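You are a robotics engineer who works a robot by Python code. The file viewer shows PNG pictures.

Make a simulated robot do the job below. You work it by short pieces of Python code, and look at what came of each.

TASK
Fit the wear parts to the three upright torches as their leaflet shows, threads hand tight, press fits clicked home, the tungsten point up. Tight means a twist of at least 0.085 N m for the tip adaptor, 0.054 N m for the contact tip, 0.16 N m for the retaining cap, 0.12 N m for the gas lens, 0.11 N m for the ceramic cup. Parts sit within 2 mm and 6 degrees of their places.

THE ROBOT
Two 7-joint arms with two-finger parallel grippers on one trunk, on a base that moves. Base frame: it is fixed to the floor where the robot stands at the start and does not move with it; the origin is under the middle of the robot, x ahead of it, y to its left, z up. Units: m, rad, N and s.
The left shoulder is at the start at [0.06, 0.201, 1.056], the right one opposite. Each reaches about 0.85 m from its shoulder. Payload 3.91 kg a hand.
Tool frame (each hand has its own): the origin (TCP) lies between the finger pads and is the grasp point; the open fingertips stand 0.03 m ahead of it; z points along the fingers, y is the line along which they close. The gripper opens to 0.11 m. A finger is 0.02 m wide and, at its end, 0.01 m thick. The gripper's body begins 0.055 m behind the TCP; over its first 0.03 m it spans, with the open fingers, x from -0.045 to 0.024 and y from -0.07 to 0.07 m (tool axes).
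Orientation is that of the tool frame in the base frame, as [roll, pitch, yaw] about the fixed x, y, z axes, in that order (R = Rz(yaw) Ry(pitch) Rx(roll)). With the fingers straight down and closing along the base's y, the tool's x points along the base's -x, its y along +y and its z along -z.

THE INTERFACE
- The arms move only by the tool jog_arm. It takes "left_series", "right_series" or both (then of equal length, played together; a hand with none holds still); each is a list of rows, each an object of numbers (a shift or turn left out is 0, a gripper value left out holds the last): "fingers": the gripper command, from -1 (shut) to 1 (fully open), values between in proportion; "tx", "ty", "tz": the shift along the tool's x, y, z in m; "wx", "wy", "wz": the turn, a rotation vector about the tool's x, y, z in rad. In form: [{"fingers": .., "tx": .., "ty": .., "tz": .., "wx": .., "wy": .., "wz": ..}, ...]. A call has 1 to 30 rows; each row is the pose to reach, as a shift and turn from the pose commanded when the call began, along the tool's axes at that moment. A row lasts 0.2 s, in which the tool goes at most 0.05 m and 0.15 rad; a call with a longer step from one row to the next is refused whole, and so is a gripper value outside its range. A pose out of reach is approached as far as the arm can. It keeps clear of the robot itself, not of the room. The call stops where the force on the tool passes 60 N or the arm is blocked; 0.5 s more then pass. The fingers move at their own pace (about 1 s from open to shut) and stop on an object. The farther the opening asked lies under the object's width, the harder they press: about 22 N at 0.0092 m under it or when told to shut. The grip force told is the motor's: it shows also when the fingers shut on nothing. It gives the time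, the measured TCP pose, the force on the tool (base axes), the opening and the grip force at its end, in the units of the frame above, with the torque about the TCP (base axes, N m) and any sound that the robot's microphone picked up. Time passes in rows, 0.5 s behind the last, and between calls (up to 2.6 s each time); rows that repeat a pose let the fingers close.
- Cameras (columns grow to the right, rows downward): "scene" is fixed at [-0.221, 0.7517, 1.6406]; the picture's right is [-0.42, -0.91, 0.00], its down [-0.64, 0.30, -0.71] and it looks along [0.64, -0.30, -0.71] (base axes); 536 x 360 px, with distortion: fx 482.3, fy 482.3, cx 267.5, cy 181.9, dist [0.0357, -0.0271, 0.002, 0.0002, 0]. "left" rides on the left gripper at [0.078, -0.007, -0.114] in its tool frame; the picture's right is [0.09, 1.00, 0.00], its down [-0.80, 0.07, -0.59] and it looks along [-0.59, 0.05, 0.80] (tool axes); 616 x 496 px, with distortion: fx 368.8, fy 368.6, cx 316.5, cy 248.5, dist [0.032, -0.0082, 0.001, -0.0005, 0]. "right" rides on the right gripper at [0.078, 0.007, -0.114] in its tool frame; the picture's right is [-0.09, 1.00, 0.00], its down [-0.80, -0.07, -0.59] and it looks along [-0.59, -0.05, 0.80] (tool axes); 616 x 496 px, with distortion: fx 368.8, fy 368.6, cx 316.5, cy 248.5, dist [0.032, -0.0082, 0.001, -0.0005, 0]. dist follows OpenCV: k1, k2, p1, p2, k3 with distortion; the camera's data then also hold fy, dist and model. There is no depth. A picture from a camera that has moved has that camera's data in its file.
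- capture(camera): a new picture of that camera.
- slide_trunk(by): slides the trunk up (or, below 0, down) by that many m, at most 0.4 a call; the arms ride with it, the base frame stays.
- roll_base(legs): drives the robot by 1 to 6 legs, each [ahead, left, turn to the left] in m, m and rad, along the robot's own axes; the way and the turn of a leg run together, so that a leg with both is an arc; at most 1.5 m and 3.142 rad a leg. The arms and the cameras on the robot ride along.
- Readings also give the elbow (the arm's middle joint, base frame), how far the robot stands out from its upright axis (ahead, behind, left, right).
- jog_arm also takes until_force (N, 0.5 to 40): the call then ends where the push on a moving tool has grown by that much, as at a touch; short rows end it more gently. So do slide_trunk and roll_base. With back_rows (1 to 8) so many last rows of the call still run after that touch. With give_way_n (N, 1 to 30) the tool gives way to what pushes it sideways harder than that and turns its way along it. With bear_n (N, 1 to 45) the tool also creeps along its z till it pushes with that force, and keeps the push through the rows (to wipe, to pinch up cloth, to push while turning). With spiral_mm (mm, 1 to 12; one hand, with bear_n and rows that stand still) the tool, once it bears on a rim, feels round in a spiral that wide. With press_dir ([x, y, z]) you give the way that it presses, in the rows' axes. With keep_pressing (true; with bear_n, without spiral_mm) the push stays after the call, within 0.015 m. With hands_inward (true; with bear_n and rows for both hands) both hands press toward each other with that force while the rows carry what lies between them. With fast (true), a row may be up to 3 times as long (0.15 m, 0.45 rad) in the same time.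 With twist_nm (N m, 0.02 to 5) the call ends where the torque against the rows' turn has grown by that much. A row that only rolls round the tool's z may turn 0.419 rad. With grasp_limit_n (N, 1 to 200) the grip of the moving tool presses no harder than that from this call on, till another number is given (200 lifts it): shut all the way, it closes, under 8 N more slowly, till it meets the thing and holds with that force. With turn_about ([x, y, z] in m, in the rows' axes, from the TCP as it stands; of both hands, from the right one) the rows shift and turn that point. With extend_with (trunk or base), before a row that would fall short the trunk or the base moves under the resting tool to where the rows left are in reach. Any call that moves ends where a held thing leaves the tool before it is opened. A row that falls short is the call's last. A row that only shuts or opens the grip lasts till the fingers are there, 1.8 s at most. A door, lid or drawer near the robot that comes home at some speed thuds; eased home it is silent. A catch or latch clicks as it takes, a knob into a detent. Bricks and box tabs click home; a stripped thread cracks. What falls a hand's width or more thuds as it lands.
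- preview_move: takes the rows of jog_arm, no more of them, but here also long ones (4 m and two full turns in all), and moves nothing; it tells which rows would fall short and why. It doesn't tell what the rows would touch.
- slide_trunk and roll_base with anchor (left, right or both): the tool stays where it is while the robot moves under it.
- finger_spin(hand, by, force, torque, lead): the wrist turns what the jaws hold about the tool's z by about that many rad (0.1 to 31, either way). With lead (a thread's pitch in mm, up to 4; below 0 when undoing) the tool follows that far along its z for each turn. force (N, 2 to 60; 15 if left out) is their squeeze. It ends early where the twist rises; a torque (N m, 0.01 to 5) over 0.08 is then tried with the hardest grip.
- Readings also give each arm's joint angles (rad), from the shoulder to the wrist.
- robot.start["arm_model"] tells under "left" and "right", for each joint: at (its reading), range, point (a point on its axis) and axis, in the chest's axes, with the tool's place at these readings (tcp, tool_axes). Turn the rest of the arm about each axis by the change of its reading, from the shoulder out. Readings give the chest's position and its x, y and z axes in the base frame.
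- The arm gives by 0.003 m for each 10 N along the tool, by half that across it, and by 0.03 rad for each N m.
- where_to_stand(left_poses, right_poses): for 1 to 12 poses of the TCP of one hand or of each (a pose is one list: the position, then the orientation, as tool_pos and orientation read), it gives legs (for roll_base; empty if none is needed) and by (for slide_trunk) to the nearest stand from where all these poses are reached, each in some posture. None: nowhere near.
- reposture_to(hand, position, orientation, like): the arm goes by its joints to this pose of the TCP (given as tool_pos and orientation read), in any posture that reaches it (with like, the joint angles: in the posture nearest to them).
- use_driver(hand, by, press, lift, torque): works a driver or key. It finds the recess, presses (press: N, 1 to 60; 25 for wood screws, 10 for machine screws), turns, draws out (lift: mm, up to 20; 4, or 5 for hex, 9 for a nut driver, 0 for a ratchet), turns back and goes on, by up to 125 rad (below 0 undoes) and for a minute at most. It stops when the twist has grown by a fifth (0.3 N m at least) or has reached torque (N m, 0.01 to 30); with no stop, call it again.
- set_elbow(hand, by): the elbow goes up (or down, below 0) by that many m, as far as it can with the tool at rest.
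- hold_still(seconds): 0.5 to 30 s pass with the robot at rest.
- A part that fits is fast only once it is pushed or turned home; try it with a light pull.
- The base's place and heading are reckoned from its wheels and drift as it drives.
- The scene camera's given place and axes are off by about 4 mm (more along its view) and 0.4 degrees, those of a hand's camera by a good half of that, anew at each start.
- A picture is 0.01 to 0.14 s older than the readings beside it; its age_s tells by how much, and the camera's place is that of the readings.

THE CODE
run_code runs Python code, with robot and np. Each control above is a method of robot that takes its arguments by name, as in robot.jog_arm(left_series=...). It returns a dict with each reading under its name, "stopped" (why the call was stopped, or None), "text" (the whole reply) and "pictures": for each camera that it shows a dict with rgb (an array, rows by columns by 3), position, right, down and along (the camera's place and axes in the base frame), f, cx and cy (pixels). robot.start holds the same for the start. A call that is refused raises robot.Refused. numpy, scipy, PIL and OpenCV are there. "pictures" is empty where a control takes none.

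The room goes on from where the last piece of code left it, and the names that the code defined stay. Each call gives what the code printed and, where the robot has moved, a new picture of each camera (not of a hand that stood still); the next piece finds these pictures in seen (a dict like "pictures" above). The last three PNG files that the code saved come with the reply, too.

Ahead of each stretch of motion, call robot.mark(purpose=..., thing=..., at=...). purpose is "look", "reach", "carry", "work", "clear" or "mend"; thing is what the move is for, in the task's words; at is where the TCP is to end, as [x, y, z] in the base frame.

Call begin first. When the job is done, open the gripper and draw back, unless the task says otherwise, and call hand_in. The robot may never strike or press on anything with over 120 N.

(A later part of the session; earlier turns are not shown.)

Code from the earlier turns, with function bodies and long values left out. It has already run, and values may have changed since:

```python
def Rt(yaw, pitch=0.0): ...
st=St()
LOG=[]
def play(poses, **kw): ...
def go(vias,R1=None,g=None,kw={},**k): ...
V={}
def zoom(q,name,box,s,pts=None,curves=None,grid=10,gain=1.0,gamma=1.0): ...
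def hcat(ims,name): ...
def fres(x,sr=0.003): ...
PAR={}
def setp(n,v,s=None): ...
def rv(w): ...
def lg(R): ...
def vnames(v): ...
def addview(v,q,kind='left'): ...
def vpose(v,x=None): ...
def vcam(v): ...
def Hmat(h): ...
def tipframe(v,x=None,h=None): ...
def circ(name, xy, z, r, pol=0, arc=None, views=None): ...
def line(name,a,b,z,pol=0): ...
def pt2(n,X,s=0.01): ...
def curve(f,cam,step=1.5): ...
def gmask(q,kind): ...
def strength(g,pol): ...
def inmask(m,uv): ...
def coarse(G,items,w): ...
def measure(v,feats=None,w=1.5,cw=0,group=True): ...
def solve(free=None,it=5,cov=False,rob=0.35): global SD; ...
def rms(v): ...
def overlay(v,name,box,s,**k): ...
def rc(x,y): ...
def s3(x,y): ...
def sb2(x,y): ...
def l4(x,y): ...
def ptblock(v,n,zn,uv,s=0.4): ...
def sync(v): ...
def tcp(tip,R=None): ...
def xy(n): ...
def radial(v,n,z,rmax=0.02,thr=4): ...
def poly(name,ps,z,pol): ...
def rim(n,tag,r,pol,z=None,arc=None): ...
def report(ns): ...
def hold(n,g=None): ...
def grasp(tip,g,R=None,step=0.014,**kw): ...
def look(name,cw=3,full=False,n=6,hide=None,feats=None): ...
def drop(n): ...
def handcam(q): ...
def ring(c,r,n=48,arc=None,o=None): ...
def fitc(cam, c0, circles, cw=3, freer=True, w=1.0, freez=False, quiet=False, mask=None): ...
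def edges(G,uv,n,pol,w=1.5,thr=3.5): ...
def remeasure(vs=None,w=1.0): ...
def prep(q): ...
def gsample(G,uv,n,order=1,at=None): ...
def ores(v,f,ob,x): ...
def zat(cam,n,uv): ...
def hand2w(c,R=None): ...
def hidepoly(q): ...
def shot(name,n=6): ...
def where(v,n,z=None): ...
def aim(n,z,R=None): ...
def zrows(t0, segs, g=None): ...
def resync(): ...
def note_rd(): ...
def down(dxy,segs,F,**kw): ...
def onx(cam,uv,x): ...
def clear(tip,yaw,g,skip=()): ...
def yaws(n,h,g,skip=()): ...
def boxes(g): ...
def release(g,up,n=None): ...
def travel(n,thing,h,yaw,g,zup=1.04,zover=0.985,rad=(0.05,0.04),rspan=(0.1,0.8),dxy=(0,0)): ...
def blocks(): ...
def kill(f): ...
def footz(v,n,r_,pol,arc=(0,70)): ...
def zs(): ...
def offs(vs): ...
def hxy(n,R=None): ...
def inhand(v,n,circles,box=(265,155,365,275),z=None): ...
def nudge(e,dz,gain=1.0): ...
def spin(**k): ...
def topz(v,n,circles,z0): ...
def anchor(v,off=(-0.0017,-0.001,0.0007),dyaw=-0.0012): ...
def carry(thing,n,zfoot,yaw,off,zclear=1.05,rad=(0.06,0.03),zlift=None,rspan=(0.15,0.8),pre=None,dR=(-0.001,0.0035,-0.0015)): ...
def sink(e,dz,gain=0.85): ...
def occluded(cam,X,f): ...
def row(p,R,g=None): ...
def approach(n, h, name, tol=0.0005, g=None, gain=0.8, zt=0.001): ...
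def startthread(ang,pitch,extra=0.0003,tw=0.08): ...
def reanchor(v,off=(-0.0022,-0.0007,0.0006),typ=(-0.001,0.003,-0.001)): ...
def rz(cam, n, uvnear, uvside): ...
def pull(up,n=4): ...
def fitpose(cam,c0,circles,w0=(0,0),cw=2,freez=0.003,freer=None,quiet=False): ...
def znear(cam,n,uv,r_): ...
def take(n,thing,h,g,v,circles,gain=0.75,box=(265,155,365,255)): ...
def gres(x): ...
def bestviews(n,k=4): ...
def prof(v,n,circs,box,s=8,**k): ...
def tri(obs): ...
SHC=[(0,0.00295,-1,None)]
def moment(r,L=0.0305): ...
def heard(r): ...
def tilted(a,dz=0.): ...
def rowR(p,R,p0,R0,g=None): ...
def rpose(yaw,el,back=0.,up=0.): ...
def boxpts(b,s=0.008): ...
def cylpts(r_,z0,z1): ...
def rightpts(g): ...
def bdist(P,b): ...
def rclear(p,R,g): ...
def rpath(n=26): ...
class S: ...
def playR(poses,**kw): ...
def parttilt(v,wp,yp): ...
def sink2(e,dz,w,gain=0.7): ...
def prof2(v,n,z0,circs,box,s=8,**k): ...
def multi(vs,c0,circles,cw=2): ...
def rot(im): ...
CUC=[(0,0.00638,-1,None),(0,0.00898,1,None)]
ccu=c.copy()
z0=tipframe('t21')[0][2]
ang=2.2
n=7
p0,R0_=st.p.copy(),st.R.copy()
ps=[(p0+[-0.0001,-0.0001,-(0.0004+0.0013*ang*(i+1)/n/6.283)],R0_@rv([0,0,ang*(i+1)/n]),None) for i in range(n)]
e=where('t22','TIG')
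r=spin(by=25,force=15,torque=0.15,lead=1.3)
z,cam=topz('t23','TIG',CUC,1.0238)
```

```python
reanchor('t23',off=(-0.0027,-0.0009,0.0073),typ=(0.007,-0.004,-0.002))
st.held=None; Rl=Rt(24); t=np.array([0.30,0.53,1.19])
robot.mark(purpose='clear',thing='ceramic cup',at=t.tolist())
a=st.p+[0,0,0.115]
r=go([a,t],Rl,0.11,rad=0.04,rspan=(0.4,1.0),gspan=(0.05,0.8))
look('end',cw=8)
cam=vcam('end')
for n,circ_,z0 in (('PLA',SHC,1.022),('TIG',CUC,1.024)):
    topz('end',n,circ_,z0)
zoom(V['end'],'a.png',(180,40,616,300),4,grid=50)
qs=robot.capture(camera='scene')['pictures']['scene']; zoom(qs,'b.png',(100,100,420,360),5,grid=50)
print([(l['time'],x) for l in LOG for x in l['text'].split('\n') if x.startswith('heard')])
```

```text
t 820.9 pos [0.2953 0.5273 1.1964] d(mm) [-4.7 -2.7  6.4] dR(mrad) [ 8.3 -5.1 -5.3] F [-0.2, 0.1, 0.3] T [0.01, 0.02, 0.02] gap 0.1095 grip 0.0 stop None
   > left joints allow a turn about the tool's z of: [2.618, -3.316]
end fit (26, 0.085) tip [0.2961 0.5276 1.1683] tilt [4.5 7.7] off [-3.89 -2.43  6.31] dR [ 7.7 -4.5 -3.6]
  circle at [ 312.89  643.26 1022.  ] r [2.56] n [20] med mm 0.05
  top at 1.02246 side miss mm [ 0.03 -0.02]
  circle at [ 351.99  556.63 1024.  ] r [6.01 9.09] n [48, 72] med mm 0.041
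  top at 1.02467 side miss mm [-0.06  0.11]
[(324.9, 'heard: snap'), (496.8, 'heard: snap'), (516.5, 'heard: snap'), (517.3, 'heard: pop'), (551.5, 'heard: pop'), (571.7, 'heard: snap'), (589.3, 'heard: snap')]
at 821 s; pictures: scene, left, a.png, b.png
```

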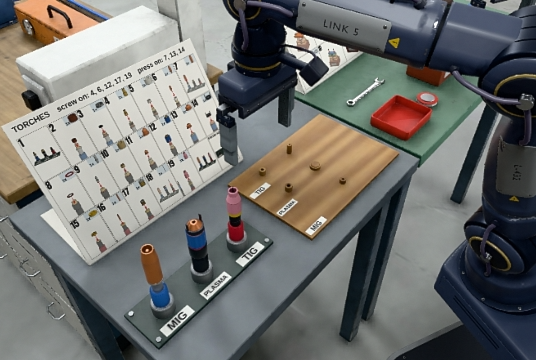

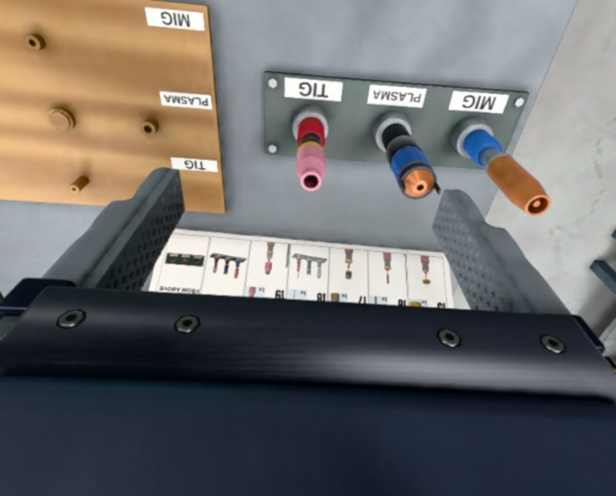

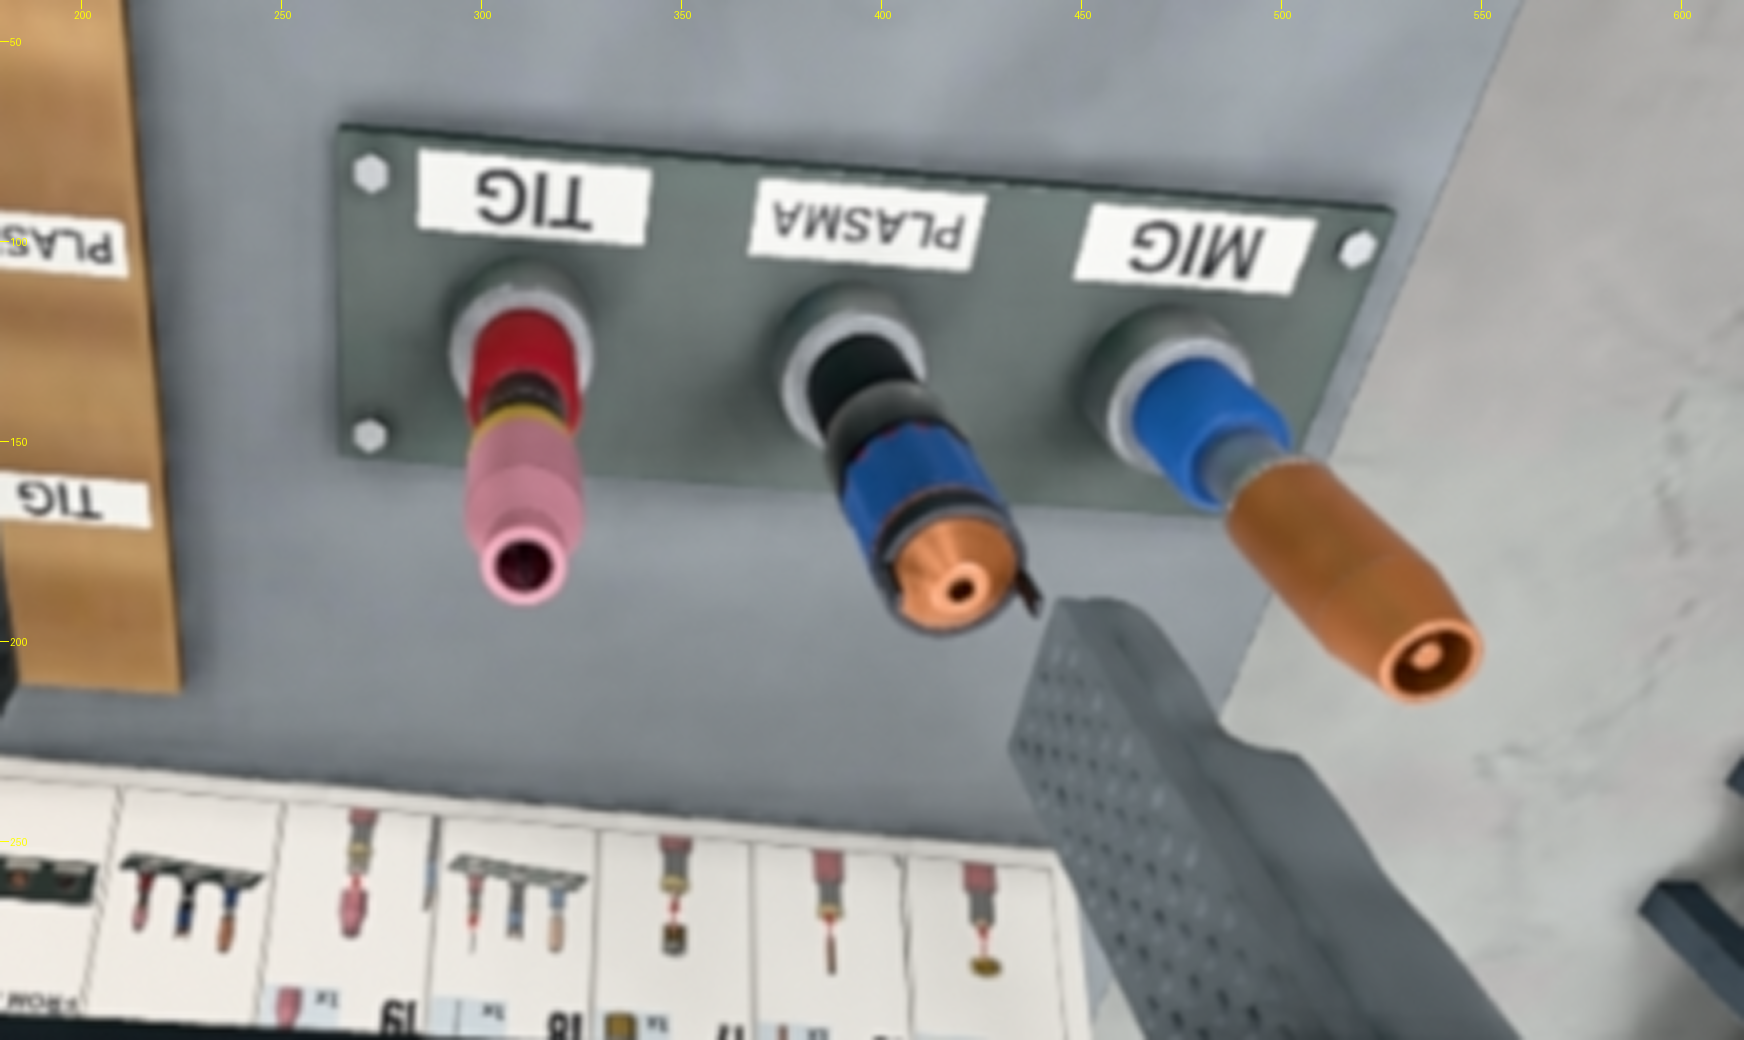

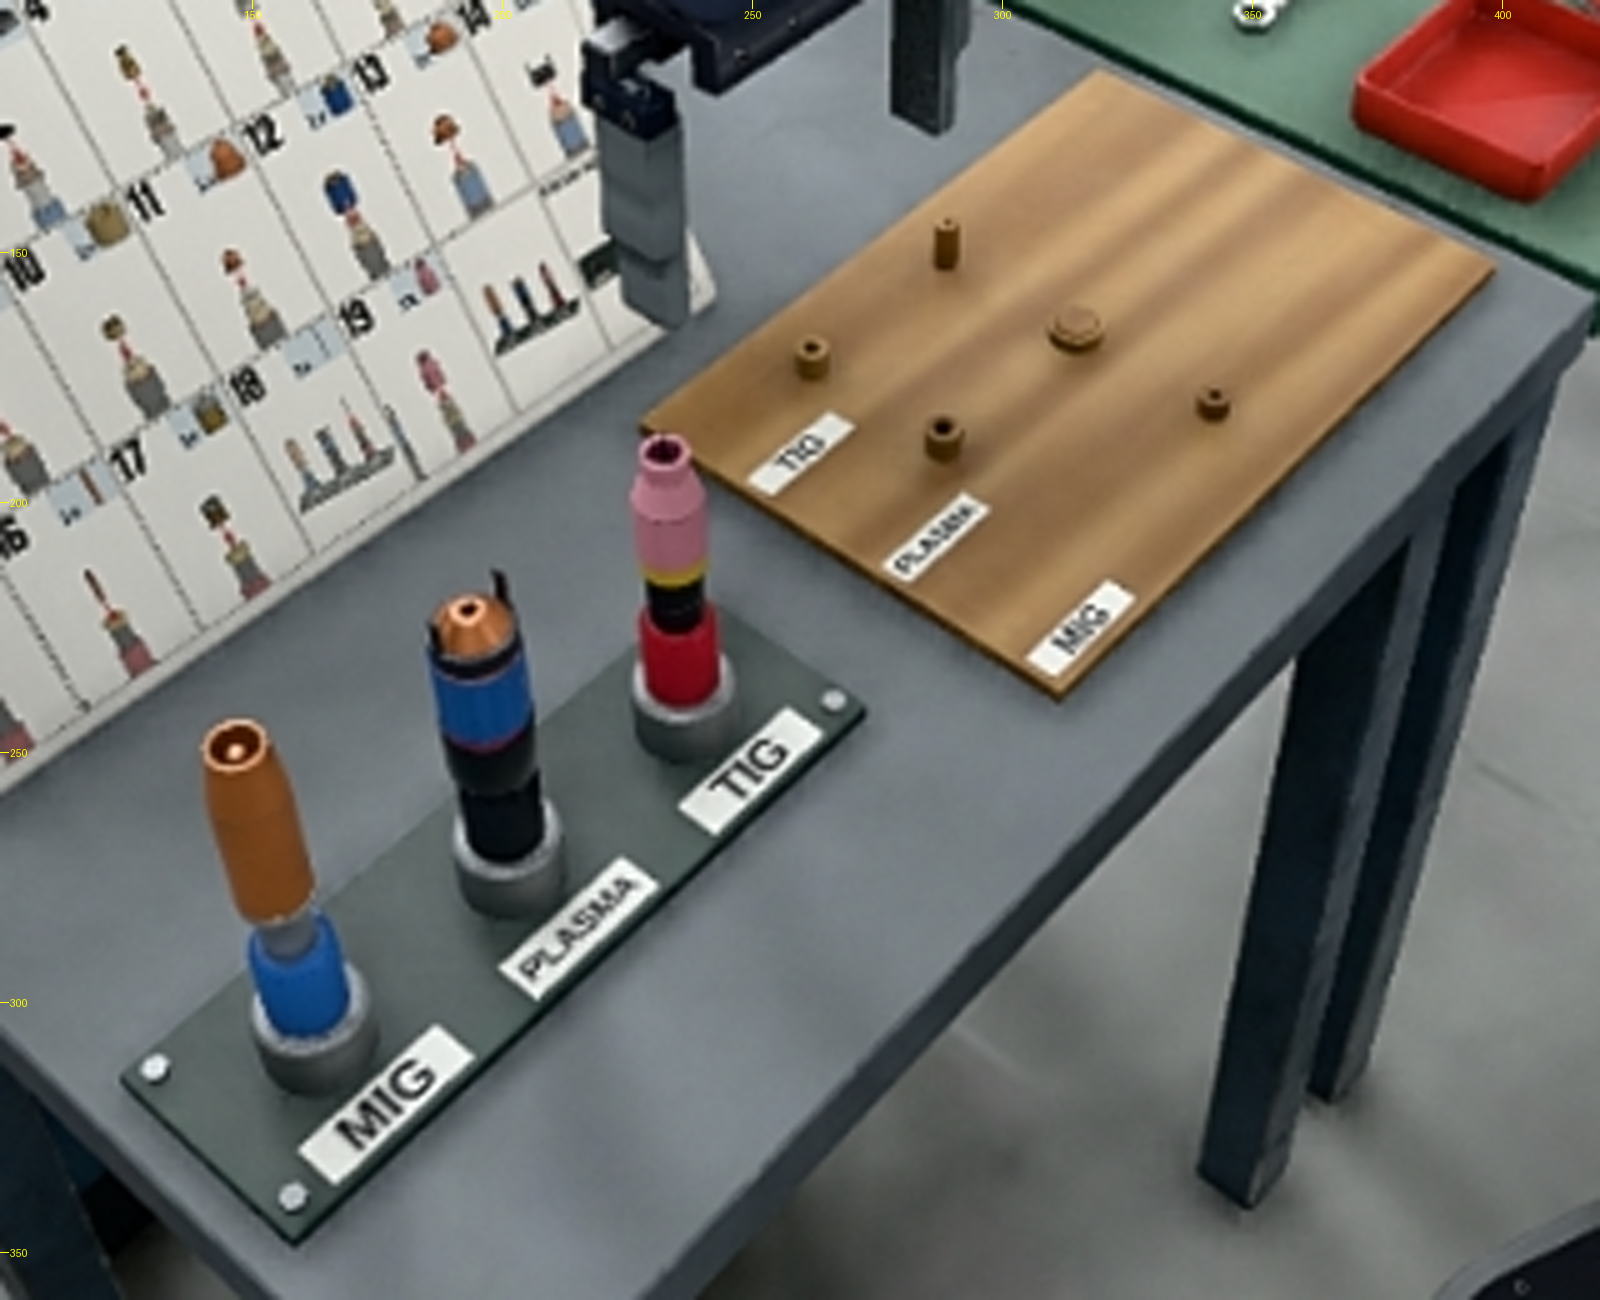

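Request:
hand_in()

```text
Handed in.
```

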